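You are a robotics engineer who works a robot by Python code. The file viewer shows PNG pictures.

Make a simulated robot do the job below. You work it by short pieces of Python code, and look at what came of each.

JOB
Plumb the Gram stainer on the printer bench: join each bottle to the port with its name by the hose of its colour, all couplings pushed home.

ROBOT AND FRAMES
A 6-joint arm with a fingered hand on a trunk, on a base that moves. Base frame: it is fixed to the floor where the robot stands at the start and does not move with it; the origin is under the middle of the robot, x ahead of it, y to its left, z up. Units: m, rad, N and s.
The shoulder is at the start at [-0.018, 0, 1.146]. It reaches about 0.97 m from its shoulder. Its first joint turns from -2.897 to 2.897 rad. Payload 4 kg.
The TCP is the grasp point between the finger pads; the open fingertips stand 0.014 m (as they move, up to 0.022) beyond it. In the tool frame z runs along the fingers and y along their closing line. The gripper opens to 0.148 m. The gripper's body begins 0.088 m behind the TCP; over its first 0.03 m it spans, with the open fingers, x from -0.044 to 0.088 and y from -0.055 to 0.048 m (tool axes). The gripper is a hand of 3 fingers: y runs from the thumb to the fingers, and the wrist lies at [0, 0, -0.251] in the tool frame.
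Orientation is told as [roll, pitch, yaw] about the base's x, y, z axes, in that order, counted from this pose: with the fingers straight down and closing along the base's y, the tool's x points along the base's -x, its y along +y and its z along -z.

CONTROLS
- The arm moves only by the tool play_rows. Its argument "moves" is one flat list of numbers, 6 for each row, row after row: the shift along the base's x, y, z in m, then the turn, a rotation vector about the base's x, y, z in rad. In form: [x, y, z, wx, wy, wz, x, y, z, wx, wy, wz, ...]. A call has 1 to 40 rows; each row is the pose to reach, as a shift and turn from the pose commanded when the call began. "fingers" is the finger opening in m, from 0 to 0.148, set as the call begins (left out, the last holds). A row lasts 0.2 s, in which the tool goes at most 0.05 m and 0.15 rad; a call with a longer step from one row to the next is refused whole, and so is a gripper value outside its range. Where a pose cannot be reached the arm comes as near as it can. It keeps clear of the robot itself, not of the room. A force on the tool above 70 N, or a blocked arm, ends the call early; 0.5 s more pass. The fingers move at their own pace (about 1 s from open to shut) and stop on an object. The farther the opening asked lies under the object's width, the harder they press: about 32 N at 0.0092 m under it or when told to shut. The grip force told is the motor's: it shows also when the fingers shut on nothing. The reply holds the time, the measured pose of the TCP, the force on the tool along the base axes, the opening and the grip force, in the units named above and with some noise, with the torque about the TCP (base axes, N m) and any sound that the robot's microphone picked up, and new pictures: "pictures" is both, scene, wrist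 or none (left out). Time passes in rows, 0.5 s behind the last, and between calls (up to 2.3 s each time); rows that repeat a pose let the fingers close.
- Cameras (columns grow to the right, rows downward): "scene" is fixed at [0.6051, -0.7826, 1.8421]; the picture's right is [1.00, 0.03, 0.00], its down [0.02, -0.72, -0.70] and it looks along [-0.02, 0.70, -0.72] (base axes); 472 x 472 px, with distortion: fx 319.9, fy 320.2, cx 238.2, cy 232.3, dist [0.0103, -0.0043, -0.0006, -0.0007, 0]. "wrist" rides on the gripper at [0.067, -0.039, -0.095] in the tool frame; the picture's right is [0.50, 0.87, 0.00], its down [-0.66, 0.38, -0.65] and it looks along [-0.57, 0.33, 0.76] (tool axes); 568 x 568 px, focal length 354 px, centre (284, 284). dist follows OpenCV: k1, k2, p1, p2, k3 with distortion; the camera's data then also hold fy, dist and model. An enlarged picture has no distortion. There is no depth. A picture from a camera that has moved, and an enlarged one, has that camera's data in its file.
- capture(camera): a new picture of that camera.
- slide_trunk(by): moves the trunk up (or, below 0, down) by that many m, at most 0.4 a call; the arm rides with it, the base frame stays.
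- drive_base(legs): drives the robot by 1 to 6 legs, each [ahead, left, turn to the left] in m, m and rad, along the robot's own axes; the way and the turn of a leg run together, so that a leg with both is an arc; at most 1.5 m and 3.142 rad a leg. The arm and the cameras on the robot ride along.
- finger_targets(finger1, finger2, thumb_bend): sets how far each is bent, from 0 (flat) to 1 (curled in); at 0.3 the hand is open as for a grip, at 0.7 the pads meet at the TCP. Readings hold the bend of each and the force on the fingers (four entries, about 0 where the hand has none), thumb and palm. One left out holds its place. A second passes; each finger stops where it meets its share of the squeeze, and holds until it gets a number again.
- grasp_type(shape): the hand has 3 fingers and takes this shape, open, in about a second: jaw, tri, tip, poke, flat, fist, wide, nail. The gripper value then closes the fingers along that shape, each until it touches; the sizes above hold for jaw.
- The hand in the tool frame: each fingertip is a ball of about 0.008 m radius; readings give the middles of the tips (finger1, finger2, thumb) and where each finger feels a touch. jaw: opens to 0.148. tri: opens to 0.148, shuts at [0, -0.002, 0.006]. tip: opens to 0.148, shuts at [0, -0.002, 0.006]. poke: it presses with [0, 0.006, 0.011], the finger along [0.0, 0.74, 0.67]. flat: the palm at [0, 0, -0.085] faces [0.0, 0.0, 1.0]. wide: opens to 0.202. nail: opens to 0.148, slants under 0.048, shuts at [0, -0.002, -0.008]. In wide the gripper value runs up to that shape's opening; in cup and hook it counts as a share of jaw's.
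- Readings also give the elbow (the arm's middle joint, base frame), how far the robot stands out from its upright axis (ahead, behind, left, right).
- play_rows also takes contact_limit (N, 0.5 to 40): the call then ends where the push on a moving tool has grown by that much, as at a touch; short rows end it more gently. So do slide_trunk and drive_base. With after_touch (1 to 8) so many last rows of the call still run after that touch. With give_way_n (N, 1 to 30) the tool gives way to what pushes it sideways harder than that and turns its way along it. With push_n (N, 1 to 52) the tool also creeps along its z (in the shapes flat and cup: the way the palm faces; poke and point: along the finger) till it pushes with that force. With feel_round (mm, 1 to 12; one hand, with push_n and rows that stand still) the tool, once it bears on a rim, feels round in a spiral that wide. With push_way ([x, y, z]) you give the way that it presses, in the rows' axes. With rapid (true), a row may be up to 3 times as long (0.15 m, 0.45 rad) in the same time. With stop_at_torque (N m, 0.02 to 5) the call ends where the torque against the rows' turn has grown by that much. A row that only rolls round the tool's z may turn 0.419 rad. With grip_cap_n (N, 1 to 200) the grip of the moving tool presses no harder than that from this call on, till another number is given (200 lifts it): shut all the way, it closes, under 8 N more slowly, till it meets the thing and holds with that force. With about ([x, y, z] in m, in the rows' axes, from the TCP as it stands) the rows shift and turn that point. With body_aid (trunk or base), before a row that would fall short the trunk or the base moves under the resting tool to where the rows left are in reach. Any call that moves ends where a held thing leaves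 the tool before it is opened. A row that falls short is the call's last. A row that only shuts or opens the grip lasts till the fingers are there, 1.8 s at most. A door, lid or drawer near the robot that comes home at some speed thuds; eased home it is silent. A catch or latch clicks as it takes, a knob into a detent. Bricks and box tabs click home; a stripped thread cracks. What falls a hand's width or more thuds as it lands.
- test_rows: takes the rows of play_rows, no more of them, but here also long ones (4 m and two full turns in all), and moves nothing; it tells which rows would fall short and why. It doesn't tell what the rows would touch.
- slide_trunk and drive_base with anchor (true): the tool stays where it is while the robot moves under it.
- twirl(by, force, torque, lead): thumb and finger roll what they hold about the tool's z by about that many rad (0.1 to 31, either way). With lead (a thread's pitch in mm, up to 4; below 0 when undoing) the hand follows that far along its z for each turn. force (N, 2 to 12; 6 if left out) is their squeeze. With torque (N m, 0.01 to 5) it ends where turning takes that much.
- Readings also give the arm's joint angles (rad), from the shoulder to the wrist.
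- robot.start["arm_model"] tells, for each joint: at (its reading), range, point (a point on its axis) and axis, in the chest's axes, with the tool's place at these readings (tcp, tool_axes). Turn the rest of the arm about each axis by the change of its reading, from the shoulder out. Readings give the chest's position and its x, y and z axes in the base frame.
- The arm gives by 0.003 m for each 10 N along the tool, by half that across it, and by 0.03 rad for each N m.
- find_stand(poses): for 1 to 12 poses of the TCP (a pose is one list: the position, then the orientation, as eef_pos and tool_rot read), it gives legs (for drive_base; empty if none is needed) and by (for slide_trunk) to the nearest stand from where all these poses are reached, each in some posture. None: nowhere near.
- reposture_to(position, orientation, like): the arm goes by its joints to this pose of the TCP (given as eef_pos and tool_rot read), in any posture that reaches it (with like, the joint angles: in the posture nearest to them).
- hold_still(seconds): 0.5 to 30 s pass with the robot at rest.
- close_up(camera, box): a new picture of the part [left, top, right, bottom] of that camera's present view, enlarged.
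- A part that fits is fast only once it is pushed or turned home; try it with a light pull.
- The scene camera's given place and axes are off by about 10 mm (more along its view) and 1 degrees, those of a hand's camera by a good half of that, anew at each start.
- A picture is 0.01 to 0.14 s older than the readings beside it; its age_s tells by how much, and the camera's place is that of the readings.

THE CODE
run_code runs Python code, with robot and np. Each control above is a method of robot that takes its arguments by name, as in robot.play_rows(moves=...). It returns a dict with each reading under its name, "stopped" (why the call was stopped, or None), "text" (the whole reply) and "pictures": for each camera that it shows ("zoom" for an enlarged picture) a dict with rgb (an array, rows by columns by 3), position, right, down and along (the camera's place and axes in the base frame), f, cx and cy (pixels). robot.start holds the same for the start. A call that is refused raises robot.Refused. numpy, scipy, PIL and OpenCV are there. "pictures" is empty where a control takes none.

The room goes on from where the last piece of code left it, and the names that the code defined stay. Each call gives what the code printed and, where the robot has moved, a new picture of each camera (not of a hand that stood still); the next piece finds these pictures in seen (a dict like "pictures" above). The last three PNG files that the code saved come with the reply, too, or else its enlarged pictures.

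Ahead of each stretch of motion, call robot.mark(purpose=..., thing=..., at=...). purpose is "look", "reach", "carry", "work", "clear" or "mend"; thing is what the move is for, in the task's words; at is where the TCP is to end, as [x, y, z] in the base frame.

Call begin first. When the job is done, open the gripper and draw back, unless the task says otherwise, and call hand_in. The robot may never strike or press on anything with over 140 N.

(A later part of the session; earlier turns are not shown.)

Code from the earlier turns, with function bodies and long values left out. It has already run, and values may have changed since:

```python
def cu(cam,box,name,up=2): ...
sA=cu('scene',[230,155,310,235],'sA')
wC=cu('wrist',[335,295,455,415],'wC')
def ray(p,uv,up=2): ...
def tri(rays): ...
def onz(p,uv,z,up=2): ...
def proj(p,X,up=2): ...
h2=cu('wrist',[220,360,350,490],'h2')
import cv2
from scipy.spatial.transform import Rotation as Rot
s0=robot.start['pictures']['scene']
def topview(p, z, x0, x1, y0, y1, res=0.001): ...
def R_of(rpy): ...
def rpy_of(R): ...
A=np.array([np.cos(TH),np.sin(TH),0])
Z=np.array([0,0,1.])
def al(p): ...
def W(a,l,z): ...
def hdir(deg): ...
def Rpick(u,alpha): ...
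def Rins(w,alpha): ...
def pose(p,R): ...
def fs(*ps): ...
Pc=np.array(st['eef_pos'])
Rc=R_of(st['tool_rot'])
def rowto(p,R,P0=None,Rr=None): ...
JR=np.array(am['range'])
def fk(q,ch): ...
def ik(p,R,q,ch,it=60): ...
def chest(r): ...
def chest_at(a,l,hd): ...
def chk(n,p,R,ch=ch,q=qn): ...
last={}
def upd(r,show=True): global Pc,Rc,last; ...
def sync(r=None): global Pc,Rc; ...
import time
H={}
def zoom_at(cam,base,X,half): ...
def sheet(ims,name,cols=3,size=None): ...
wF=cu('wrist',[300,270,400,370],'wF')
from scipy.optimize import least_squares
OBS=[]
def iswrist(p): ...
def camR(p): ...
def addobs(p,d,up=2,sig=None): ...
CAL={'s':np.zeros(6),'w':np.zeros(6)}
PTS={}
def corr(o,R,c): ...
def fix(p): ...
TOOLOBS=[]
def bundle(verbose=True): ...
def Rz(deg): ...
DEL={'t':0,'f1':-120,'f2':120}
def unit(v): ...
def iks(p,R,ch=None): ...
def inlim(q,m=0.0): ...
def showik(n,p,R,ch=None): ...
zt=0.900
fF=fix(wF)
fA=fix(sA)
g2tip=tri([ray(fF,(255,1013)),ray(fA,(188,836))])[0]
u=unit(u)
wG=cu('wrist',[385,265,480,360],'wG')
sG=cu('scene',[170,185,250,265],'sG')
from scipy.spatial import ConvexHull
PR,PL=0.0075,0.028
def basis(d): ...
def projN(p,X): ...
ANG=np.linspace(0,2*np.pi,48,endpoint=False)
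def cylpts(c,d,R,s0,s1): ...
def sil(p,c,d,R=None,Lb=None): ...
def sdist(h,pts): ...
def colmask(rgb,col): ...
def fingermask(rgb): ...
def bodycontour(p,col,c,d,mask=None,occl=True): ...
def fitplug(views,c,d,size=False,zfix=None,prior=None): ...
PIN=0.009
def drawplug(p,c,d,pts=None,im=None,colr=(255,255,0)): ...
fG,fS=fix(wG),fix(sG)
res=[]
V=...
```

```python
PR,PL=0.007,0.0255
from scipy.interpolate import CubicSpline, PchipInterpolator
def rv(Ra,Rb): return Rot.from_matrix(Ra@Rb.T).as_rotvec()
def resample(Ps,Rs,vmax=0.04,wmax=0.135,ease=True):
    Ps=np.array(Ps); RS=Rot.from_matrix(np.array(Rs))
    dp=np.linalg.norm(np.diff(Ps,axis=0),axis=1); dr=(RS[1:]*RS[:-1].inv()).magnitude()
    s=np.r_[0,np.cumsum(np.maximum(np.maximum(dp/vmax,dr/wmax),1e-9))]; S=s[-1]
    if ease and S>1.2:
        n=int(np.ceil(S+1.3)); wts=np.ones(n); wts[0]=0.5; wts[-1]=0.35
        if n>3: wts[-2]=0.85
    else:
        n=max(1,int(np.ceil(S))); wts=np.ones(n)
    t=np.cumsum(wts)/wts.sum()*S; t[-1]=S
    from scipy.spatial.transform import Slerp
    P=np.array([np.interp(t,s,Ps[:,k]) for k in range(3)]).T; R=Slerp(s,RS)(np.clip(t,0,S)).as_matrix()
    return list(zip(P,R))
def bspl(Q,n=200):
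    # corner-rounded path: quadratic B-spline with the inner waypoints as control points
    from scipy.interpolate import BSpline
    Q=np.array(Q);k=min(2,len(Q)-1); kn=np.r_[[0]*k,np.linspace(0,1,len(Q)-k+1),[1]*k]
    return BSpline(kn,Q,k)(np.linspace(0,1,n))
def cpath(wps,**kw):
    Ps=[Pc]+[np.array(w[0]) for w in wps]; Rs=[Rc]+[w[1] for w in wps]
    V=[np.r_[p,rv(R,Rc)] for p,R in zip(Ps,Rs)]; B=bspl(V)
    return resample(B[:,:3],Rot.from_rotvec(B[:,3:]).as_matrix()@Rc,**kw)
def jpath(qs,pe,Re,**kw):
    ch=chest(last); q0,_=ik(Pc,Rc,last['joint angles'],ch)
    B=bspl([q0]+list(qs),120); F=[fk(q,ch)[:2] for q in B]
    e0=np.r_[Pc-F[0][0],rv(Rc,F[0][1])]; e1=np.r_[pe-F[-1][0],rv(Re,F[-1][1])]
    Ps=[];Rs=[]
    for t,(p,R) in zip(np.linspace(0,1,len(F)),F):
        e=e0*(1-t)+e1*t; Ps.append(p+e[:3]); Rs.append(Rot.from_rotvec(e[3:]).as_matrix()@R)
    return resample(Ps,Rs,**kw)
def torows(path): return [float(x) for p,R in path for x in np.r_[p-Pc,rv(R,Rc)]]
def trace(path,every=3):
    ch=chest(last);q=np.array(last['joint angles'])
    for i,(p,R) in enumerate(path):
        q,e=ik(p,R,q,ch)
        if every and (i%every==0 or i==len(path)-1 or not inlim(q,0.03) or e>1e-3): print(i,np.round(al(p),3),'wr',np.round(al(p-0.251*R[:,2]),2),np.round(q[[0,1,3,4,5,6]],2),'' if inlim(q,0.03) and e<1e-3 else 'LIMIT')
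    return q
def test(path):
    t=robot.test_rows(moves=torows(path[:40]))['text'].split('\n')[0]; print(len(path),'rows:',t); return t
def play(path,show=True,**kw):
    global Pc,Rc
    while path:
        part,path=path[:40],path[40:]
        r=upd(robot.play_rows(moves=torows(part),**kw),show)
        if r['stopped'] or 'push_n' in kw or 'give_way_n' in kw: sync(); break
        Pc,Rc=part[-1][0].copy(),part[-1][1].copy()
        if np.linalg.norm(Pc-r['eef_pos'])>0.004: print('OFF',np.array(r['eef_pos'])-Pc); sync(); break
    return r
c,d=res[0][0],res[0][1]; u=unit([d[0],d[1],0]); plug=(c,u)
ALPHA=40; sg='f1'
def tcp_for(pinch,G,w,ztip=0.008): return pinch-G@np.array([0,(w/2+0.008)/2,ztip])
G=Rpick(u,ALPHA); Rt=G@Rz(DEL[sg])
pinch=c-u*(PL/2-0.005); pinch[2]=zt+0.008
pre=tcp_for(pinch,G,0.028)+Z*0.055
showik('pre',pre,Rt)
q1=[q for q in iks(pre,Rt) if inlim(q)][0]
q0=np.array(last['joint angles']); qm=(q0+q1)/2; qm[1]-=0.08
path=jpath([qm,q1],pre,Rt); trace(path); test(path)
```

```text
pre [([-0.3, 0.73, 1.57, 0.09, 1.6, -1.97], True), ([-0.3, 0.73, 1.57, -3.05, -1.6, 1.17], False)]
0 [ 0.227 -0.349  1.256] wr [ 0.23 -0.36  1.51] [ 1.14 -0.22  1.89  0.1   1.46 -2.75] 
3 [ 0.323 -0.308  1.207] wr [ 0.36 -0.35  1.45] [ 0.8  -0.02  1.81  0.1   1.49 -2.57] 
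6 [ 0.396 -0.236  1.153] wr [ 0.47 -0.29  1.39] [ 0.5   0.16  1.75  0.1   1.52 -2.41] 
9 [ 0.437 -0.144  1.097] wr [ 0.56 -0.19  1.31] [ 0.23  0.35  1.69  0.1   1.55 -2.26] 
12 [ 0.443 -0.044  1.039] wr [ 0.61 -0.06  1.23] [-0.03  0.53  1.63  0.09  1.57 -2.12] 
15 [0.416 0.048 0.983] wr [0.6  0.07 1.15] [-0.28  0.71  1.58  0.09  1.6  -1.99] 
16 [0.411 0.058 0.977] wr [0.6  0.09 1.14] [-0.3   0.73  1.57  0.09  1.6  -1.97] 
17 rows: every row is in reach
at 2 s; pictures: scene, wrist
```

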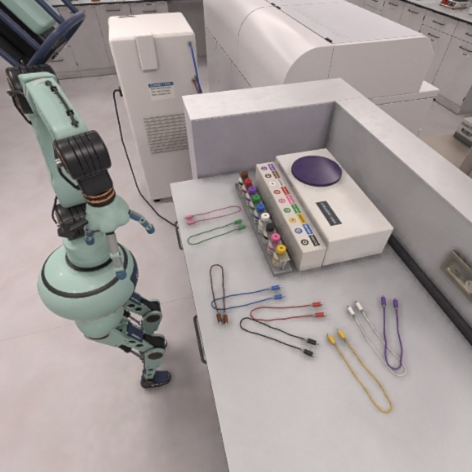

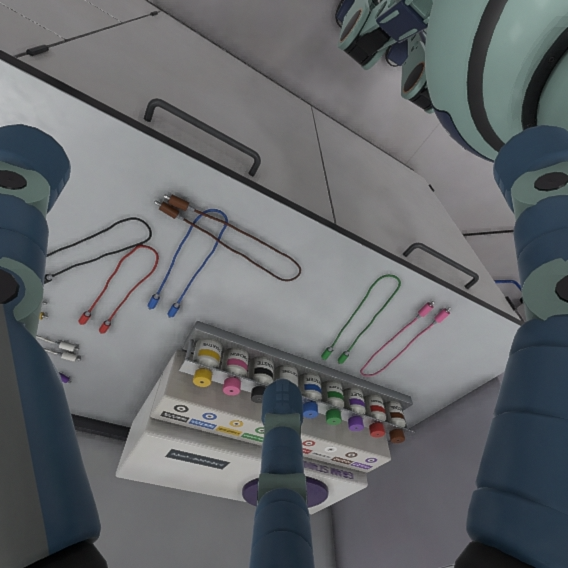

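```python
robot.mark(purpose='reach',thing='pink hose coupling',at=[float(x) for x in tcp_for(pinch,G,0.028)])
r=play(path,fingers=0.028); print(r['text']); print(Pc)
hh=cu('scene',[165,130,265,230],'hh')
```

```text
t 5.5 stop None pos [0.3739 0.1776 0.9759] al [0.4097 0.0591 0.9759] rpy [0.535, 0.726, 1.181] F [0.2, 0.2, 0.5] w 0.0283 gf 0.0
clock: 5.5
eef_pos: [0.3739, 0.1776, 0.9759]
tool_rot: [0.535, 0.726, 1.181]
force: [0.2, 0.2, 0.5]
torque: [0.0, 0.0, 0.0]
width: 0.0283
gripper_force: 0.0
shape: jaw
bend: [0.63, 0.63, 0.62]
finger forces: [0.1, 0.1, 0.0, 0.0, 0.0, 0.0]
fingertips: [[0.0182, 0.0121, 0.0062], [-0.0189, 0.0111, 0.0063], [-0.0004, -0.0217, 0.006]]
joint angles: [-0.305, 0.728, 0.0, 1.576, 0.091, 1.597, -1.97]
elbow: [0.3343, 0.1081, 1.3671]
joints allow a turn about the tool's z of: [4.887, -1.047]
trunk travel left (down, up): [-0.293, 0.024]
robot x, y, heading: [0.0957, -0.0537, 0.298]
stands out: [0.581, 0.262, 0.351, 0.26]
chest position: [0.0532, -0.0659, 1.1487]
chest axes: [[0.9511, 0.2891, -0.1091], [-0.2908, 0.9568, -0.0001], [0.1044, 0.0318, 0.994]]
[0.3751 0.1769 0.9766]
hh {'f': 1510.5, 'cx': 345.4, 'cy': 482.3, 'rgb': (472, 472, 3)}
at 6 s; pictures: scene, wrist, hh.png
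```

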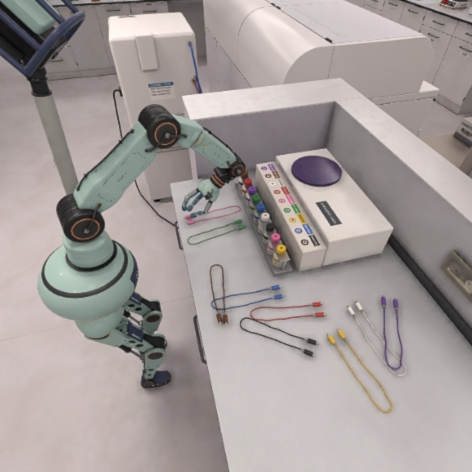

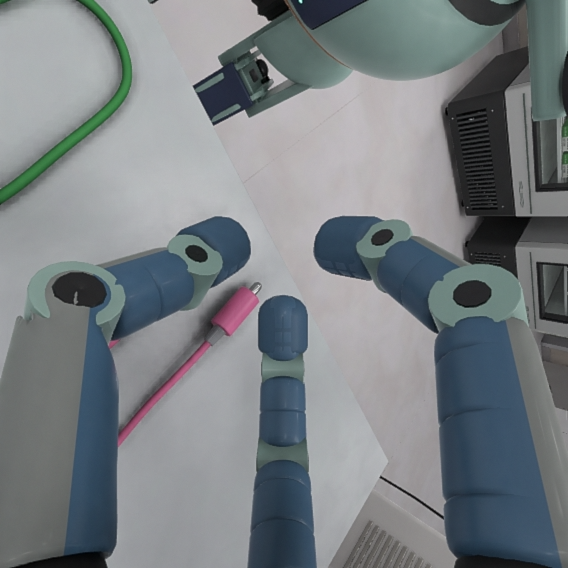

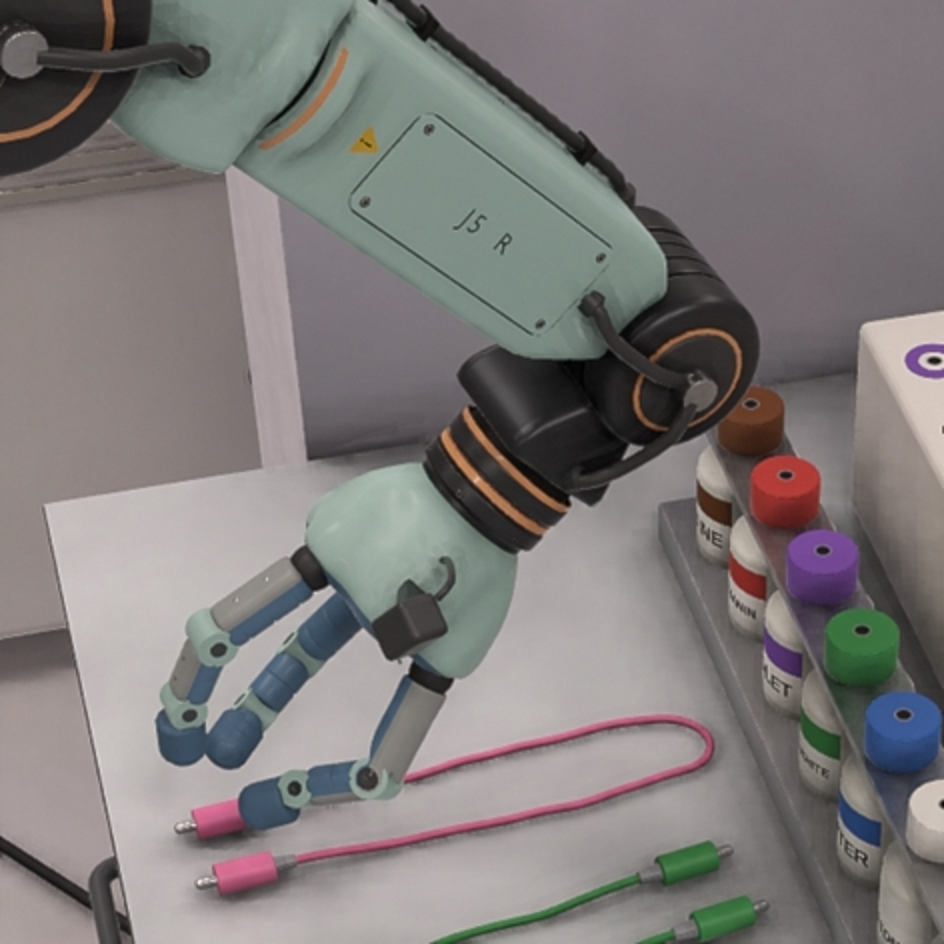

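```python
k1=cu('wrist',[160,180,420,440],'k1')
k2=cu('scene',[175,165,255,245],'k2')
def toolframe(r=None):
    r=r or last; return np.array(r['eef_pos']),R_of(r['tool_rot'])
P,R=toolframe()
print(R.T@(k1['position']-P), (R.T@camR(k1)).T)
for t in last['fingertips']:
    X=P+R@np.array(t); print(proj(fix(k1),X),0.008*k1['f']*2/((X-k1['position'])@k1['along']),proj(fix(k2),X))
print(proj(fix(k1),res[1][0]),proj(fix(k1),res[0][0]))
```

```text
k1 {'f': 772.2, 'cx': 270.9, 'cy': 227.2, 'rgb': (568, 568, 3)}
k2 {'f': 1889.3, 'cx': 372.8, 'cy': 396.9, 'rgb': (472, 472, 3)}
[ 0.0697 -0.039  -0.0945] [[ 0.4994  0.8664  0.0002]
 [-0.6553  0.3779 -0.654 ]
 [-0.5667  0.3265  0.7565]]
[769.3155 317.893 ] 101.24280945415478 [122.5818 511.393 ]
[535.9586 582.4109] 86.51557776629241 [174.5094 518.036 ]
[304.3692 310.8036] 101.78220565586899 [210.0332 585.3856]
[345.1918 543.3554] [172.8403 331.7921]
at 6 s; pictures: k1.png, k2.png
```

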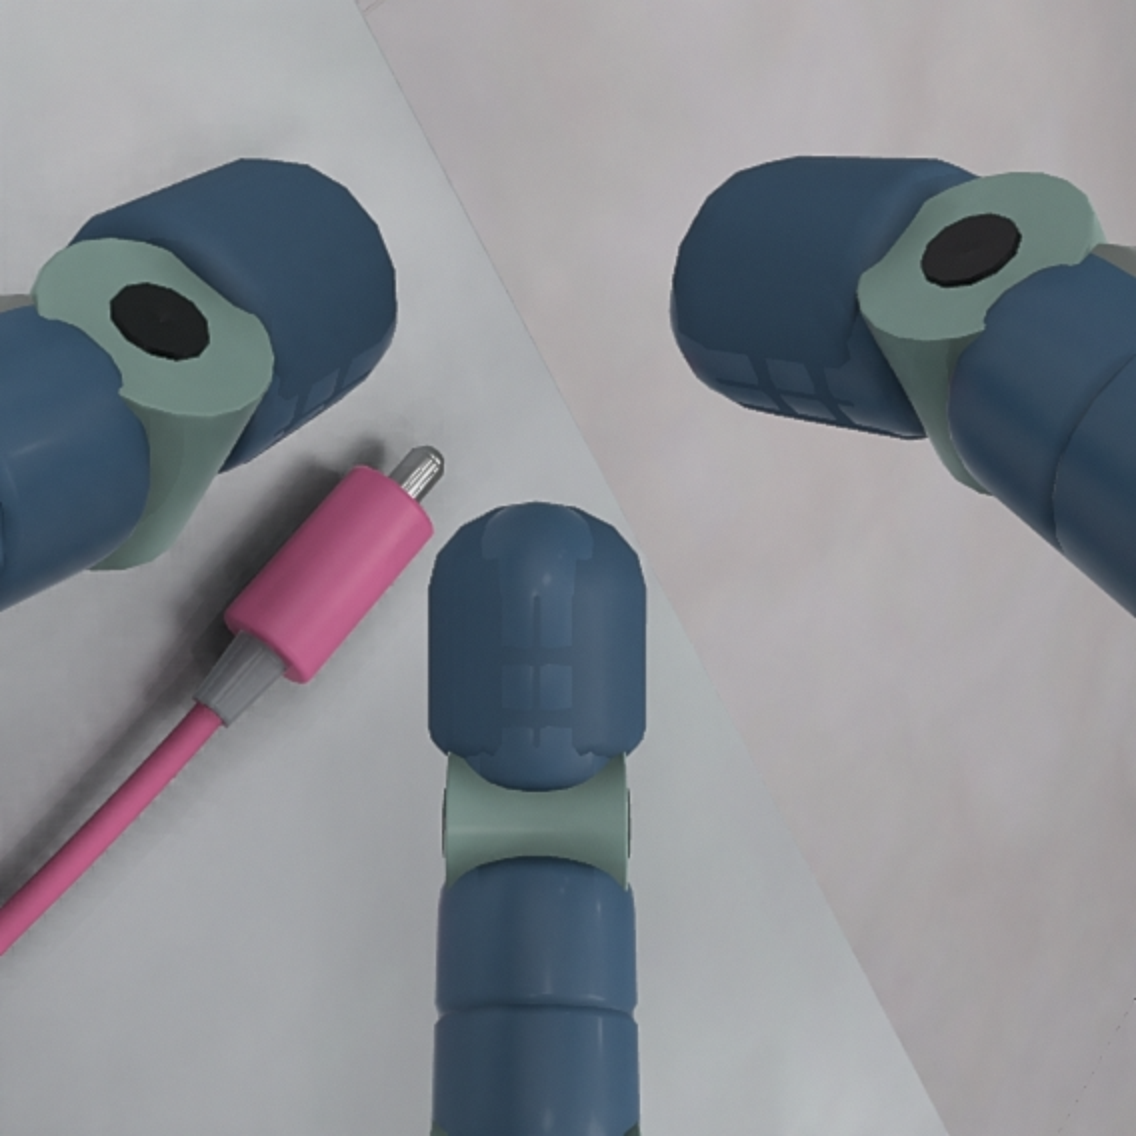

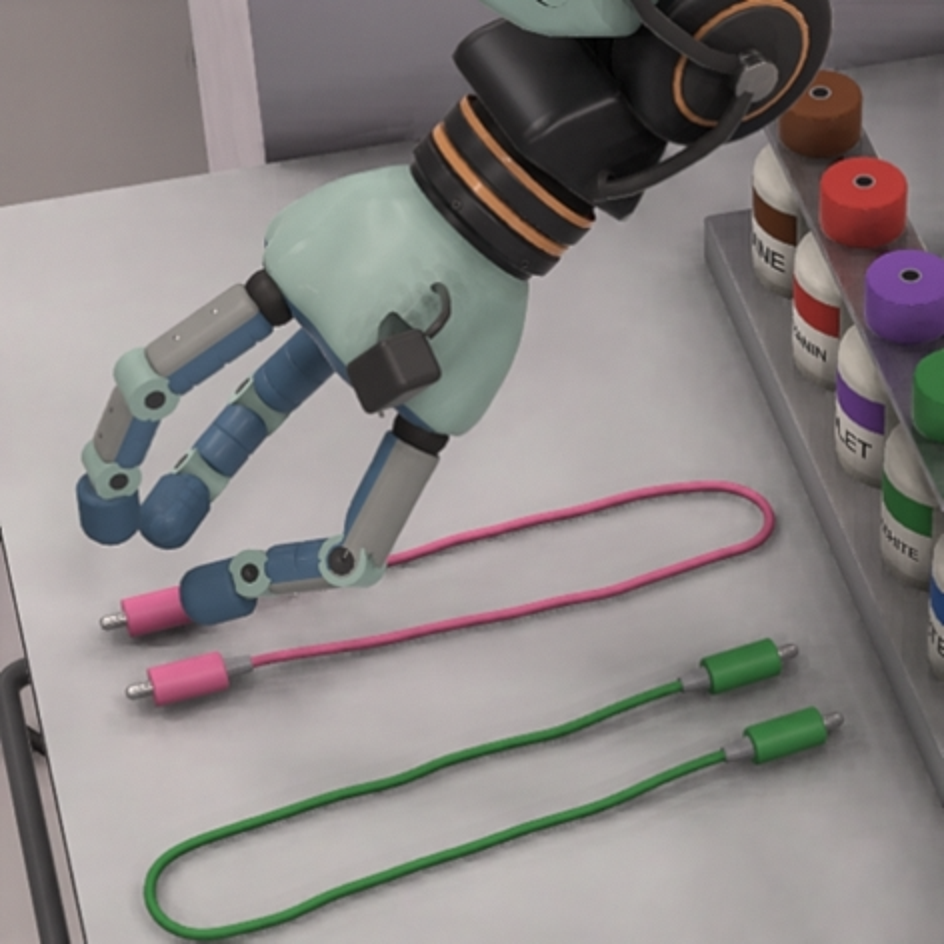

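```python
ws=seen['wrist']
E=[];
for i in range(8):
    r=robot.capture(camera='wrist'); p=r['pictures']['wrist']
    if i==0: print(r.keys())
    if 'eef_pos' in r: E.append(r['eef_pos']+r['tool_rot'])
    print(p['position'],p['along'],r.get('eef_pos'))
print(np.mean(E,0) if E else None,np.std(E,0) if E else None)
for n,a,b in (('tDIP',(k1,(160,321)),(k2,(250,573))),('f1DIP',(k1,(971,250)),(k2,(118,482))),('tPIP',(ws,(80*2,289*2)),(k2,(343,559))),('f1PIP',(ws,(472*2,293*2)),(k2,(155,400)))):
    X,e=tri([ray(fix(a[0]),a[1]),ray(fix(b[0]),b[1])]); print(n,R.T@(X-P),Rz(-120)@R.T@(X-P),np.round(e,4))
```

```text
dict_keys(['stopped', 'text', 'taken', 'pictures'])
[0.4452 0.1361 1.0681] [-0.5777  0.3479 -0.7384] None
[0.4452 0.1361 1.0681] [-0.5777  0.3479 -0.7384] None
[0.4452 0.1361 1.0681] [-0.5777  0.3479 -0.7384] None
[0.4452 0.1361 1.0681] [-0.5777  0.3479 -0.7384] None
[0.4452 0.1361 1.0681] [-0.5777  0.3479 -0.7384] None
[0.4452 0.1361 1.0681] [-0.5777  0.3479 -0.7384] None
[0.4452 0.1361 1.0681] [-0.5777  0.3479 -0.7384] None
[0.4452 0.1361 1.0681] [-0.5777  0.3479 -0.7384] None
None None
tDIP [ 0.006  -0.0323 -0.0102] [-0.031   0.011  -0.0102] [0.0012 0.0012]
f1DIP [ 0.0368  0.0138 -0.006 ] [-0.0065 -0.0388 -0.006 ] [0.0007 0.0007]
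tPIP [ 0.009  -0.0536 -0.0401] [-0.051   0.019  -0.0401] [0.0019 0.0019]
f1PIP [ 0.0493  0.0193 -0.0391] [-0.0079 -0.0523 -0.0391] [0.0015 0.0015]
at 6 s; pictures: none, as the robot has not moved
```

```python
def plugobs(name,p,col,c,d):
    f=fix(p); pts=bodycontour(f,col,c,d); o=np.array(f['position']); rng=np.linalg.norm(c-o)
    C,D,_,_,e=fitplug([(f,pts)],c,d,prior=lambda C,D:np.r_[(np.linalg.norm(C-o)-rng)*200,(D-d)*10])
    uv=projN(f,C); addobs(p,{name:uv},up=1,sig=max(0.0005,0.0002/rng)); return C,D,e,np.linalg.norm(C-o)-rng
for n,o,ps in (('pk2',res[0],(wG,sG,wC)),('pk1',res[1],(wG,sG,wC,k1))):
    for p in ps: print(n,plugobs(n,p,'pink',o[0],o[1]))
addobs(k2,{'b_brown':(820,92),'b_red':(863,181),'b_violet':(910,275)})
s=bundle(1); print(PTS['pk1'],PTS['pk2'],H['p_pink'])
Rcam=np.array([[0.5,0.8660,0],[-0.6553,0.3783,-0.6538],[-0.5662,0.3269,0.7567]]).T
u_,_,v_=np.linalg.svd(Rcam); Rcam=u_@v_
TCAM=np.array([0.0675,-0.039,-0.0945])
def tool_from_cam(p):
    R=camR(p)@Rcam.T; return np.array(p['position'])-R@TCAM,R
Pt,Rt_=tool_from_cam(k1); print(Pt,P,Pc,rv(Rt_,R),rv(Rt_,Rc))
```

```text
pk2 (array([0.369 , 0.1741, 0.907 ]), array([-0.8988, -0.4337,  0.0644]), 0.03608523843671364, np.float64(0.00017809342014729612))
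pk2 (array([0.369 , 0.1738, 0.9072]), array([-0.9002, -0.4314,  0.0589]), 0.13671958832715067, np.float64(-0.0001786520617899079))
pk2 (array([0.3701, 0.1741, 0.907 ]), array([-0.9093, -0.4123,  0.0568]), 0.08646501190086776, np.float64(0.0006362896836080711))
pk1 (array([0.3547, 0.2099, 0.9063]), array([-0.9001, -0.4317,  0.0585]), 0.05087585750112797, np.float64(0.0015083231043774292))
pk1 (array([0.3545, 0.2086, 0.9072]), array([-0.9035, -0.426 ,  0.0473]), 0.1332440162522319, np.float64(-8.220496340549666e-05))
pk1 (array([0.3551, 0.2085, 0.9075]), array([-0.9079, -0.4165,  0.0467]), 0.07801586856383667, np.float64(-1.1522919332151993e-05))
pk1 (array([0.3583, 0.2108, 0.9085]), array([-0.9082, -0.415 ,  0.0547]), 0.044353815863691345, np.float64(-0.0019414739802144365))
scene [-0.0009  0.0003  0.0067 -0.004  -0.0022  0.0045] [0.0073 0.0047 0.0082 0.0036 0.0053 0.0057]
wrist [-0.0025 -0.0057 -0.0058 -0.0063  0.0024 -0.0016] [0.0033 0.0035 0.0039 0.0041 0.0041 0.0047]
rms 0.0001377010843165585 max 0.0005335017807921241 p_green
[0.3561 0.2092 0.9028] [0.3706 0.1737 0.9031] [0.7412 0.1979 1.0106]
[0.3734 0.1762 0.9773] [0.3739 0.1776 0.9759] [0.3751 0.1769 0.9766] [-0.0002 -0.0005 -0.0006] [-0.0015 -0.0019  0.002 ]
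at 6 s; pictures: none, as the robot has not moved
```

```python
TCAM=np.array([0.0675,-0.039,-0.0948])
def toolobs(p,uv,X,sg,up=2):
    TOOLOBS.append((Rcam.T@(np.array(X)-TCAM),np.array([(uv[0]/up-p['cx'])/p['f'],(uv[1]/up-p['cy'])/p['f']]),sg))
TOOLOBS.clear()
toolobs(k1,(537,589),(-0.019,0.011,0.006),0.004)
toolobs(k1,(772,305),(0.019,0.011,0.006),0.005)
toolobs(k1,(295,300),(0,-0.022,0.006),0.005)
toolobs(h2,(549,296),(-0.0712,0.0411,0.006),0.004)
import inspect
def bundle(verbose=True):
    names=sorted({o['n'] for o in OBS}); views=sorted({o['view'] for o in OBS if o['w']})
    for n in names:
        if n not in PTS:
            PTS[n]=H[n].copy() if n in H else tri([(o['o'],o['R']@np.r_[o['xy'],1]/np.linalg.norm(np.r_[o['xy'],1])) for o in OBS if o['n']==n])[0]
    ni=np.array([names.index(o['n']) for o in OBS]); w=np.array([o['w'] for o in OBS]); vi=np.array([views.index(o['view']) if o['w'] else len(views) for o in OBS])
    O=np.array([o['o'] for o in OBS]);RR=np.array([o['R'] for o in OBS]);XY=np.array([o['xy'] for o in OBS]);SG=np.array([o['sig'] for o in OBS])
    grp=[[i for i,n in enumerate(names) if n[:2]==pre] for pre in ('b_','p_')]
    def res(x,raw=False):
        cs,cw=x[:6],x[6:12];P=x[12:12+3*len(names)].reshape(-1,3);V=x[12+3*len(names):].reshape(-1,6)
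        C=np.where(w[:,None],cw,cs)+np.vstack([V,np.zeros(6)])[vi]
        X=np.einsum('nji,nj->ni',RR,P[ni]-O)-C[:,:3]
        X=Rot.from_rotvec(C[:,3:]).inv().apply(X)
        e=(X[:,:2]/X[:,2:]-XY)
        if raw: return e
        out=[(e/SG[:,None]).ravel(),cs/np.array([.01,.01,.015,.017,.017,.017]),cw/np.array([.005,.005,.008,.01,.01,.01]),(V/np.array([.0008]*3+[.0015]*3)).ravel()]
        for Xc,xy,sg in TOOLOBS:
            Y=Rot.from_rotvec(cw[3:]).inv().apply(Xc-cw[:3]); out.append((Y[:2]/Y[2]-xy)/sg)
        for g in grp:
            zz=P[g,2]; out.append((zz-zz.mean())/0.0002)
        return np.concatenate(out)
    x0=np.r_[CAL['s'],CAL['w'],np.concatenate([PTS[n] for n in names]),np.zeros(6*len(views))]
    s=least_squares(res,x0,x_scale=0.001,loss='soft_l1',f_scale=2)
    CAL['s'],CAL['w']=s.x[:6],s.x[6:12]
    for i,n in enumerate(names): PTS[n]=s.x[12+3*i:15+3*i]
    for n in H: H[n]=PTS.get(n,H[n])
    CAL['V']=dict(zip(views,s.x[12+3*len(names):].reshape(-1,6)))
    if verbose:
        cov=np.linalg.inv(s.jac.T@s.jac);sd=np.sqrt(np.diag(cov))
        print('scene',CAL['s'],sd[:6]);print('wrist',CAL['w'],sd[6:12]);e=res(s.x,True);print('rms',np.sqrt((e**2).mean()),'max',np.abs(e).max(),OBS[int(np.abs(e).max(1).argmax())]['n'])
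        for i,n in enumerate(names):
            if verbose>1 or n in('b_blue','p_pink'): print(n,PTS[n],al(PTS[n]),sd[12+3*i:15+3*i])
    return s
s=bundle(1); print(PTS['pk1'],PTS['pk2']); print(CAL['V'])
f=fix(k2)
for t in last['fingertips']: print(proj(f,Pc+R@np.array(t)))
```

```text
scene [-0.0028 -0.0023  0.0119 -0.0033 -0.0021  0.0036] [0.0067 0.0038 0.0054 0.0035 0.0052 0.0048]
wrist [ 0.0001 -0.0039 -0.0045 -0.0068  0.0032 -0.0022] [0.0005 0.0007 0.0016 0.0045 0.0028 0.0036]
rms 0.00013660188242824511 max 0.0005376439268214225 p_green
b_blue [0.6555 0.1816 1.0002] [ 0.6799 -0.0203  1.0002] [0.0019 0.0028 0.0036]
p_pink [0.7385 0.2002 1.0128] [ 0.7647 -0.0272  1.0128] [0.0023 0.0032 0.0039]
[0.355  0.2111 0.9052] [0.3695 0.1759 0.9053]
{(np.float64(0.0634), np.float64(-0.3131), np.float64(1.3577)): array([ 0.0002, -0.0002, -0.0004,  0.0002,  0.0005, -0.    ]), (np.float64(0.2505), np.float64(-0.3326), np.float64(1.3566)): array([-0.0001,  0.0003,  0.0002, -0.0005, -0.0002, -0.0001]), (np.float64(0.4452), np.float64(0.1361), np.float64(1.0681)): array([-0.0002, -0.0002, -0.    ,  0.0002, -0.0002,  0.    ])}
[123.0497 511.6997]
[174.7761 518.4431]
[210.4479 585.8822]
at 6 s; pictures: none, as the robot has not moved
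```

```python
zt=0.898
c=PTS['pk2'].copy(); u=hdir(205.3); ALPHA=42
def tcp_for(pinch,G,w,ztip=0.006): return pinch-G@np.array([0,(w/2+0.008)/2,ztip])
G=Rpick(u,ALPHA); Rt=G@Rz(DEL[sg])
pinch=c-u*(PL/2-0.005); pinch[2]=zt+0.008
tg=tcp_for(pinch,G,0.028)
r=play(cpath([(tg+Z*0.017,Rt)],vmax=0.025))
def look(X=None,hw=95,hs=40,scene=True):
    w=robot.close_up(camera='wrist',box=[284-hw,290-hw,284+hw,290+hw])['pictures']['zoom']
    s_=zoom_at('scene',fix(s0),np.array(last['eef_pos']) if X is None else X,hs) if scene else None
    return w,s_
w_,s_=look()
fw,fs_=fix(w_),fix(s_)
V=[(p,bodycontour(p,'pink',c,u)) for p in (fw,fs_)]
o=fitplug(V[:1],c,unit(u+0.05*Z)); print(o)
P,R=toolframe(); print('plug in grip frame',(R@Rz(-DEL[sg])).T@(o[0]-P),'want',G.T@(c-Pc))
sheet([drawplug(p,o[0],o[1],pts) for p,pts in V],'fit',2,568)
```

```text
t 6.5 stop None pos [0.372  0.1777 0.9356] al [0.4079 0.0597 0.9356] rpy [0.511, 0.705, 1.155] F [0.3, 0.8, -0.3] w 0.0284 gf 0.1
(array([0.3705, 0.1754, 0.9061]), array([-0.9257, -0.3779, -0.0183]), 0.007, 0.0255, 0.021704211829407297)
plug in grip frame [-0.0014  0.0205  0.0214] want [0.     0.019  0.0236]
at 6 s; pictures: scene, wrist, fit.png
```

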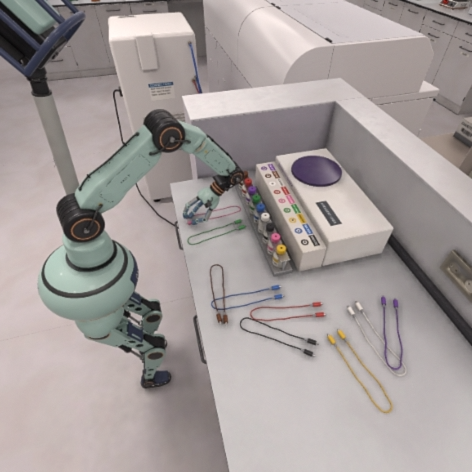

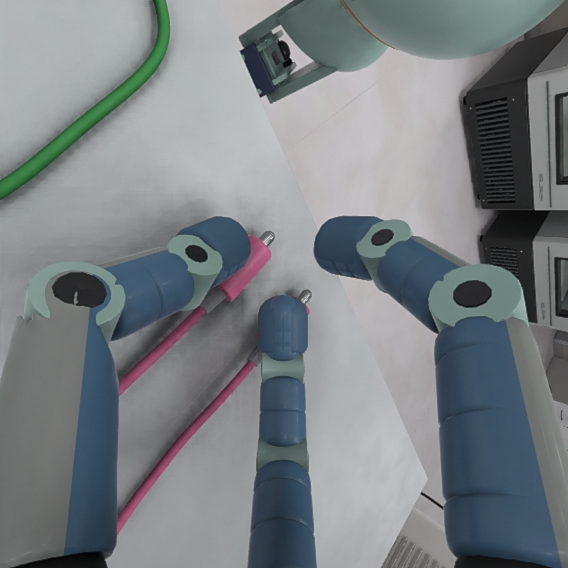

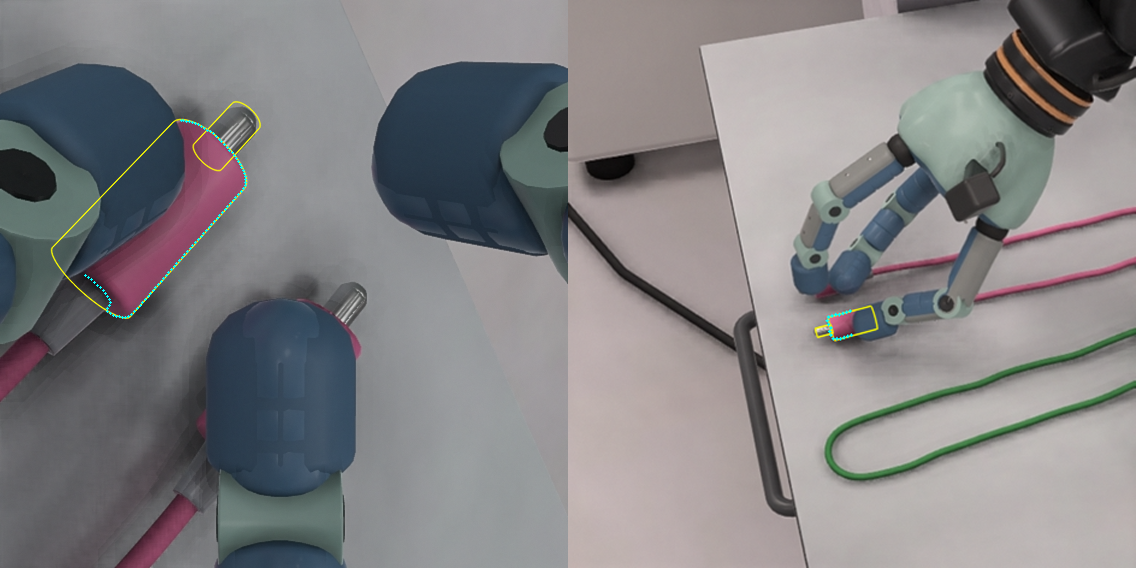

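```python
tg=tcp_for(pinch,G,0.024)
r=play(cpath([(tg-Z*0.005,Rt)],vmax=0.003,ease=False),fingers=0.024,contact_limit=3)
print(r['text'])
P,R=toolframe()
for t in last['fingertips']: print(P+R@np.array(t))
w_,s_=look(); print(tool_from_cam(w_)[0])
sheet([w_['rgb'],s_['rgb']],'fit',2,568)
```

```text
t 8.4 stop stopped in row 7: the force on the tool changed by as much as was asked; the commanded pose now lies on the row's line, as far along as the tool got pos [0.3732 0.177  0.922 ] al [0.4089 0.0587 0.922 ] rpy [0.509, 0.703, 1.154] F [-0.1, -0.1, 1.5] w 0.0236 gf 0.1
clock: 8.4
eef_pos: [0.3732, 0.177, 0.922]
tool_rot: [0.509, 0.703, 1.154]
force: [-0.1, -0.1, 1.5]
torque: [0.01, -0.01, 0.01]
width: 0.0236
gripper_force: 0.1
shape: jaw
bend: [0.64, 0.64, 0.64]
finger forces: [0.0, 0.0, 0.1, 0.0, 0.8, 0.1]
fingertips: [[0.0172, 0.0101, 0.0062], [-0.0159, 0.0098, 0.0063], [0.0, -0.0195, 0.0054]]
touch: [-, -, [-0.0047, -0.0209, 0.0159]]
joint angles: [-0.302, 0.813, 0.0, 1.583, 0.093, 1.473, -1.974]
elbow: [0.3502, 0.1197, 1.3441]
joints allow a turn about the tool's z of: [4.887, -1.047]
trunk travel left (down, up): [-0.293, 0.024]
robot x, y, heading: [0.0957, -0.0537, 0.298]
stands out: [0.576, 0.262, 0.351, 0.26]
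chest position: [0.0532, -0.066, 1.1487]
chest axes: [[0.951, 0.2892, -0.1092], [-0.2909, 0.9568, 0.0], [0.1045, 0.0317, 0.994]]
stopped in row 7: the force on the tool changed by as much as was asked; the commanded pose now lies on the row's line, as far along as the tool got
[0.3569 0.1695 0.9327]
[0.3673 0.1924 0.9112]
[0.3826 0.1628 0.9112]
[0.3728 0.1766 0.9209]
at 9 s; pictures: scene, wrist, fit.png
```

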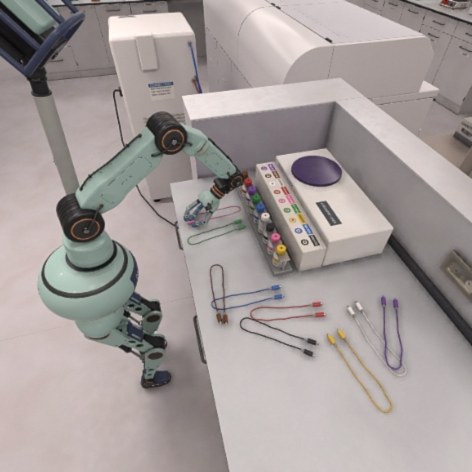

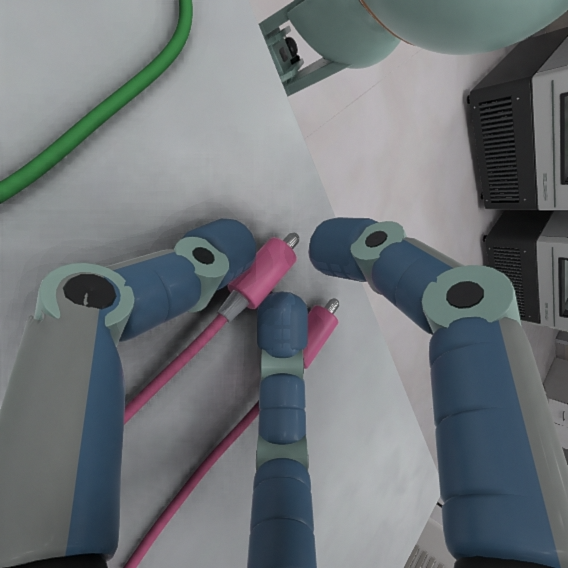

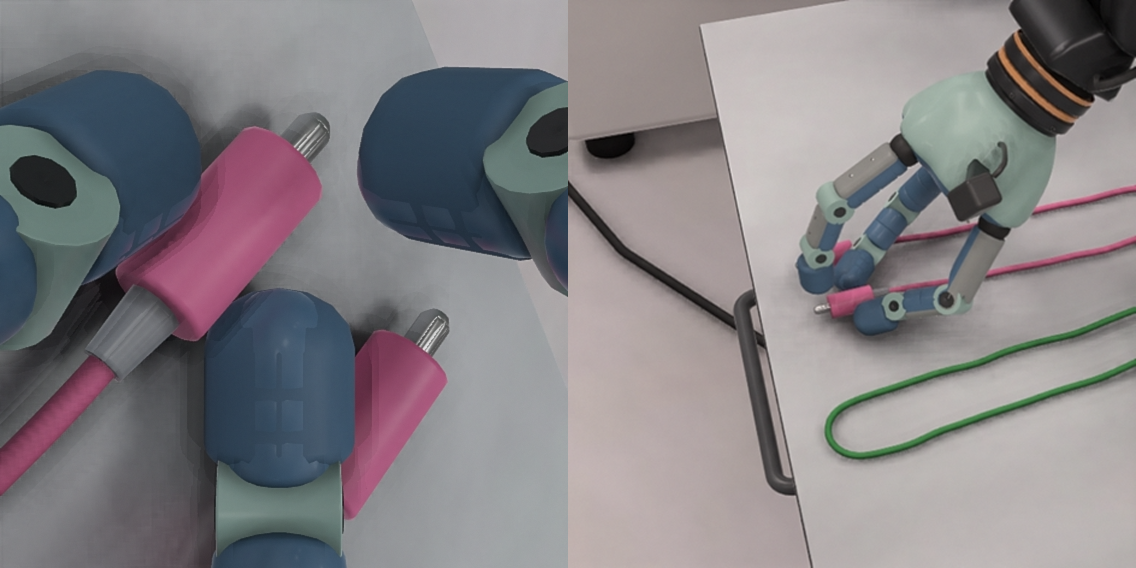

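```python
def toolcam(p):
    # the picture's camera placed in the tool frame (free of reading noise)
    o,R=corr(TCAM,Rcam,CAL['w']); q=dict(p); q.update(position=o,right=R[:,0],down=R[:,1],along=R[:,2]); return q
def gripcam(p,sg):
    q=toolcam(p); M=Rz(DEL[sg])
    for k in ('position','right','down','along'): q[k]=M@q[k]
    return q
def dgrip(alpha): a=np.radians(alpha); return np.array([0,-np.sin(a),np.cos(a)])
gw=gripcam(w_,sg)
c0=np.array([0,0.007,0.014]);d0=dgrip(42)
pts=bodycontour(gw,'pink',c0,d0); o=fitplug([(gw,pts)],c0,d0); print(o)
dn=G.T@-Z
for t in last['fingertips']:
    tg_=Rz(DEL[sg])@np.array(t); print(tg_,'above axis',-(tg_-o[0])@dn,'along',(tg_-o[0])@o[1],'side',tg_[0]-o[0][0])
sheet([drawplug(gw,o[0],o[1],pts)],'fit',1)
```

```text
(array([0.0008, 0.0089, 0.0131]), array([-0.0736, -0.7693,  0.6347]), 0.007, 0.0255, 0.12419006555529877)
[ 0.0001 -0.0199  0.0062] above axis 0.02604948144697744 along 0.017856581184356537 side -0.0006160272567992896
[0.0164 0.0089 0.0063] above axis 0.004568522613470077 along -0.005446023652418412 side 0.015674165122065372
[-0.0169  0.0097  0.0054] above axis 0.004516626997063819 along -0.004241568809585794 side -0.017650379208818682
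at 9 s; pictures: fit.png
```

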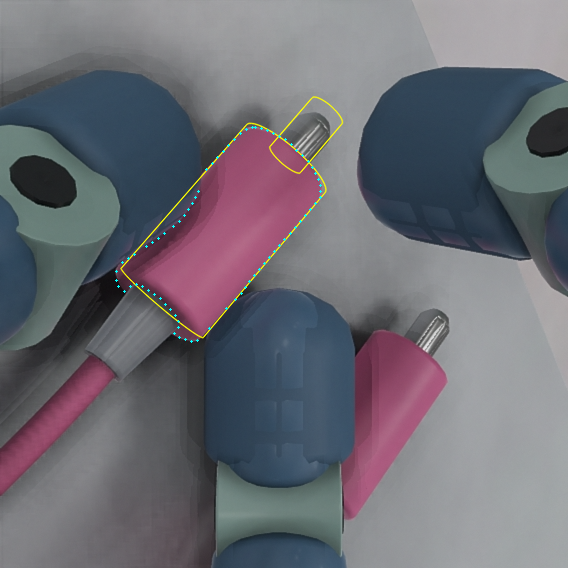

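```python
FIL=0.0007
def sil(p,c,d,R=None,Lb=None):
    R=R or PR;Lb=Lb or PL
    return ConvexHull(projN(p,np.vstack([cylpts(c,d,R-FIL,-Lb/2,Lb/2),cylpts(c,d,R-0.3*FIL,-Lb/2+0.3*FIL,Lb/2-0.3*FIL),cylpts(c,d,R,-Lb/2+FIL,Lb/2-FIL)])))
def fitplug(views,c,d,size=False,zfix=None,prior=None,fs=((1.0,'soft_l1'),(0.3,'cauchy'),(0.12,'cauchy'))):
    a,b=basis(d)
    def un(x): return c+x[:3],unit(d+a*x[3]/0.02+b*x[4]/0.02),PR+(x[5] if size else 0),PL+(x[6] if size else 0)
    def res(x,only=False):
        C,D,R,Lb=un(x);o=[]
        for p,pts in views:
            if len(pts)==0: continue
            pix=p['f']/((C-p['position'])@p['along']); e=(sdist(sil(p,C,D,R,Lb),pts)+0.5)/pix*1000
            o.append(np.where(e>0,2*e,e)*(1 if only else np.sqrt(100/len(pts))))
        if only: return np.concatenate(o)
        if zfix is not None: o+= [[(C[2]-zfix)*300]*20,[D[2]*5]*20]
        if prior is not None: o.append(np.repeat(prior(C,D),10))
        o.append(x*10)
        return np.concatenate(o)
    x=np.zeros(7)
    for fsc,loss in fs:
        x=least_squares(res,x,x_scale=0.001,loss=loss,f_scale=fsc,max_nfev=40).x
    e=res(x,True)
    return un(x)+(float(np.mean(np.abs(e)<0.12)),)
def fitmulti(views,c,d,n=6,**kw):
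    rng=np.random.default_rng(0);best=None
    for i in range(n):
        o=fitplug(views,c+(rng.normal(0,0.0015,3) if i else 0),unit(d+(rng.normal(0,0.12,3) if i else 0)),**kw)
        if best is None or o[4]>best[4]: best=o
    return best
t=time.time()
o=fitmulti([(gw,pts)],c0,d0); print(o,np.degrees(np.arctan2(-o[1][1],o[1][2])),time.time()-t)
for t in last['fingertips']:
    tg_=Rz(DEL[sg])@np.array(t); print(tg_,'above axis',-(tg_-o[0])@dn,'along',(tg_-o[0])@o[1],'side',tg_[0]-o[0][0])
sheet([drawplug(gw,o[0],o[1],pts)],'fit',1)
```

```text
(array([-0.0024,  0.0072,  0.0083]), array([ 0.0627, -0.6398,  0.766 ]), 0.007, 0.0255, 0.30472103004291845) 39.87351114609475 4.726614713668823
[ 0.0001 -0.0199  0.0062] above axis 0.021619424979489512 along 0.015924228185741553 side 0.0025146972343455705
[0.0164 0.0089 0.0063] above axis 0.0001384661459821475 along -0.001414948974754996 side 0.01880488961321023
[-0.0169  0.0097  0.0054] above axis 8.657052957588958e-05 along -0.004756774156142143 side -0.014519654717673823
at 9 s; pictures: fit.png
```

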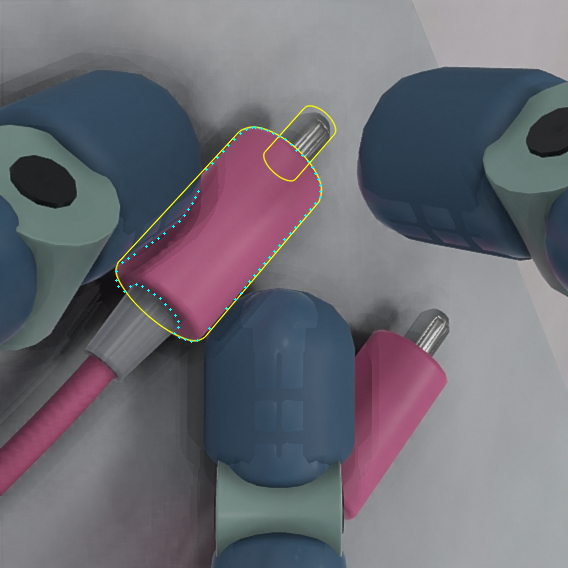

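```python
def brief(r=None):
    r=r or last
    print(' bend',r['bend'],'ff',r['finger forces'],'tq',r['torque'],r.get('sound',''))
    print(' tips(grip)',[np.round(Rz(DEL[sg])@np.array(t),4).tolist() for t in r['fingertips']])
    if r.get('touch'): print(' touch(grip)',[np.round(Rz(DEL[sg])@np.array(t),4).tolist() if t is not None and not isinstance(t,str) else t for t in r['touch']])
    ex=[l for l in r['text'].split('\n') if l.split(':')[0] not in ('clock','eef_pos','tool_rot','force','torque','width','gripper_force','shape','bend','finger forces','fingertips','touch','joint angles','elbow','joints allow a turn about the tool\'s z of','trunk travel left (down, up)','robot x, y, heading','stands out','chest position','chest axes')]
    if ex: print(' ',ex)
r=play([(Pc-Z*0.002,Rt),(Pc-Z*0.0025,Rt),(Pc-Z*0.0025,Rt)],fingers=0.0,grip_cap_n=12); print(r.get('touch')); brief()
w_,s_=look(); sheet([w_['rgb'],s_['rgb']],'fit',2,568)
```

```text
t 9.6 stop None pos [0.3725 0.1772 0.9185] al [0.4082 0.0591 0.9185] rpy [0.505, 0.689, 1.15] F [-0.9, -0.7, 3.5] w 0.011 gf 5.3
[[0.0025, 0.0019, 0.0111], [-0.0111, 0.0029, 0.007], [-0.0044, -0.0132, 0.0117]]
 bend [0.69, 0.65, 0.66] ff [1.5, 0.8, 0.0, 0.1, 2.0, 0.0] tq [-0.02, 0.0, 0.03] 
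 tips(grip) [[0.0009, -0.0072, 0.0071], [0.0143, 0.0073, 0.0059], [-0.0124, 0.0075, 0.0045]]
 touch(grip) [[0.0004, -0.0031, 0.0111], [0.0081, 0.0082, 0.007], [-0.0092, 0.0104, 0.0117]]
at 10 s; pictures: scene, wrist, fit.png
```

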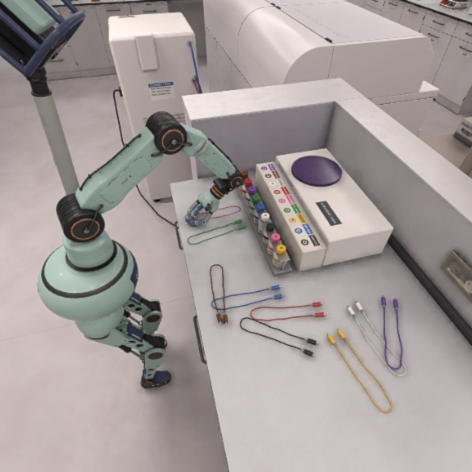

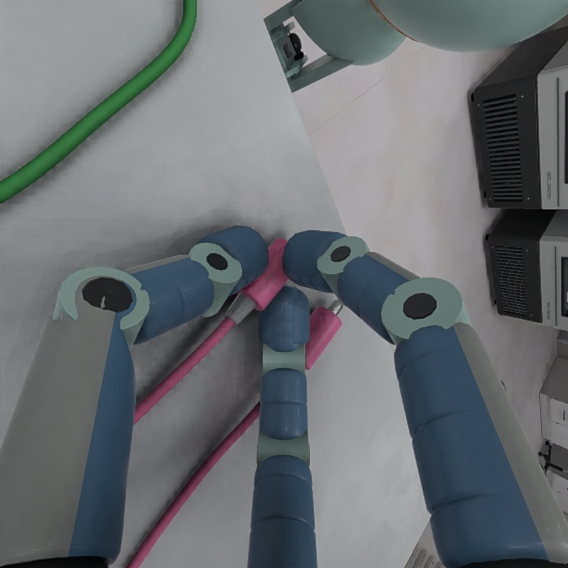

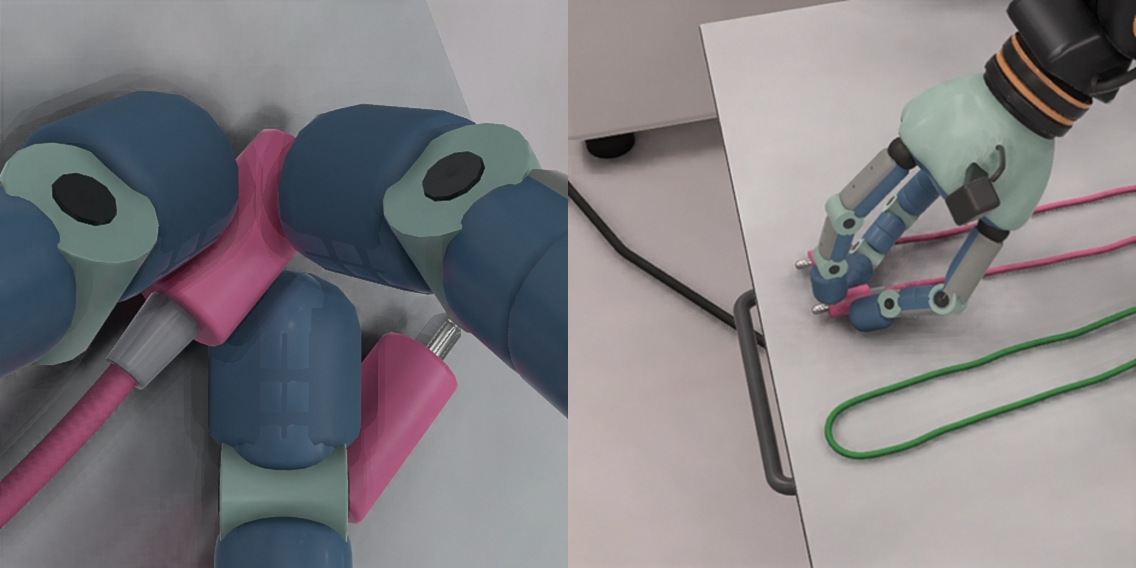

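```python
robot.mark(purpose='carry',thing='pink hose coupling to the FUCHSIN port',at=[float(x) for x in H['p_pink']+Z*0.025])
r=play([(Pc+Z*dz,Rt) for dz in (0.002,0.006,0.013,0.022,0.032,0.04)]); brief()
w_,s_=look(); sheet([w_['rgb'],s_['rgb']],'fit',2,568)
```

```text
t 11.0 stop stopped in row 5: the held thing left the tool; the commanded pose is now the measured one pos [0.3741 0.1791 0.9338] al [0.4103 0.0605 0.9338] rpy [0.505, 0.689, 1.15] F [0.1, -0.5, 0.0] w 0.0 gf 1.5
 bend [0.71, 0.68, 0.7] ff [0.1, 0.0, 0.0, 0.0, 0.0, 0.1] tq [-0.01, 0.01, 0.0] 
 tips(grip) [[-0.0005, -0.0066, 0.0068], [0.0089, 0.0052, 0.0078], [-0.0075, 0.0041, 0.0079]]
  ['stopped in row 5: the held thing left the tool; the commanded pose is now the measured one']
at 11 s; pictures: scene, wrist, fit.png
```

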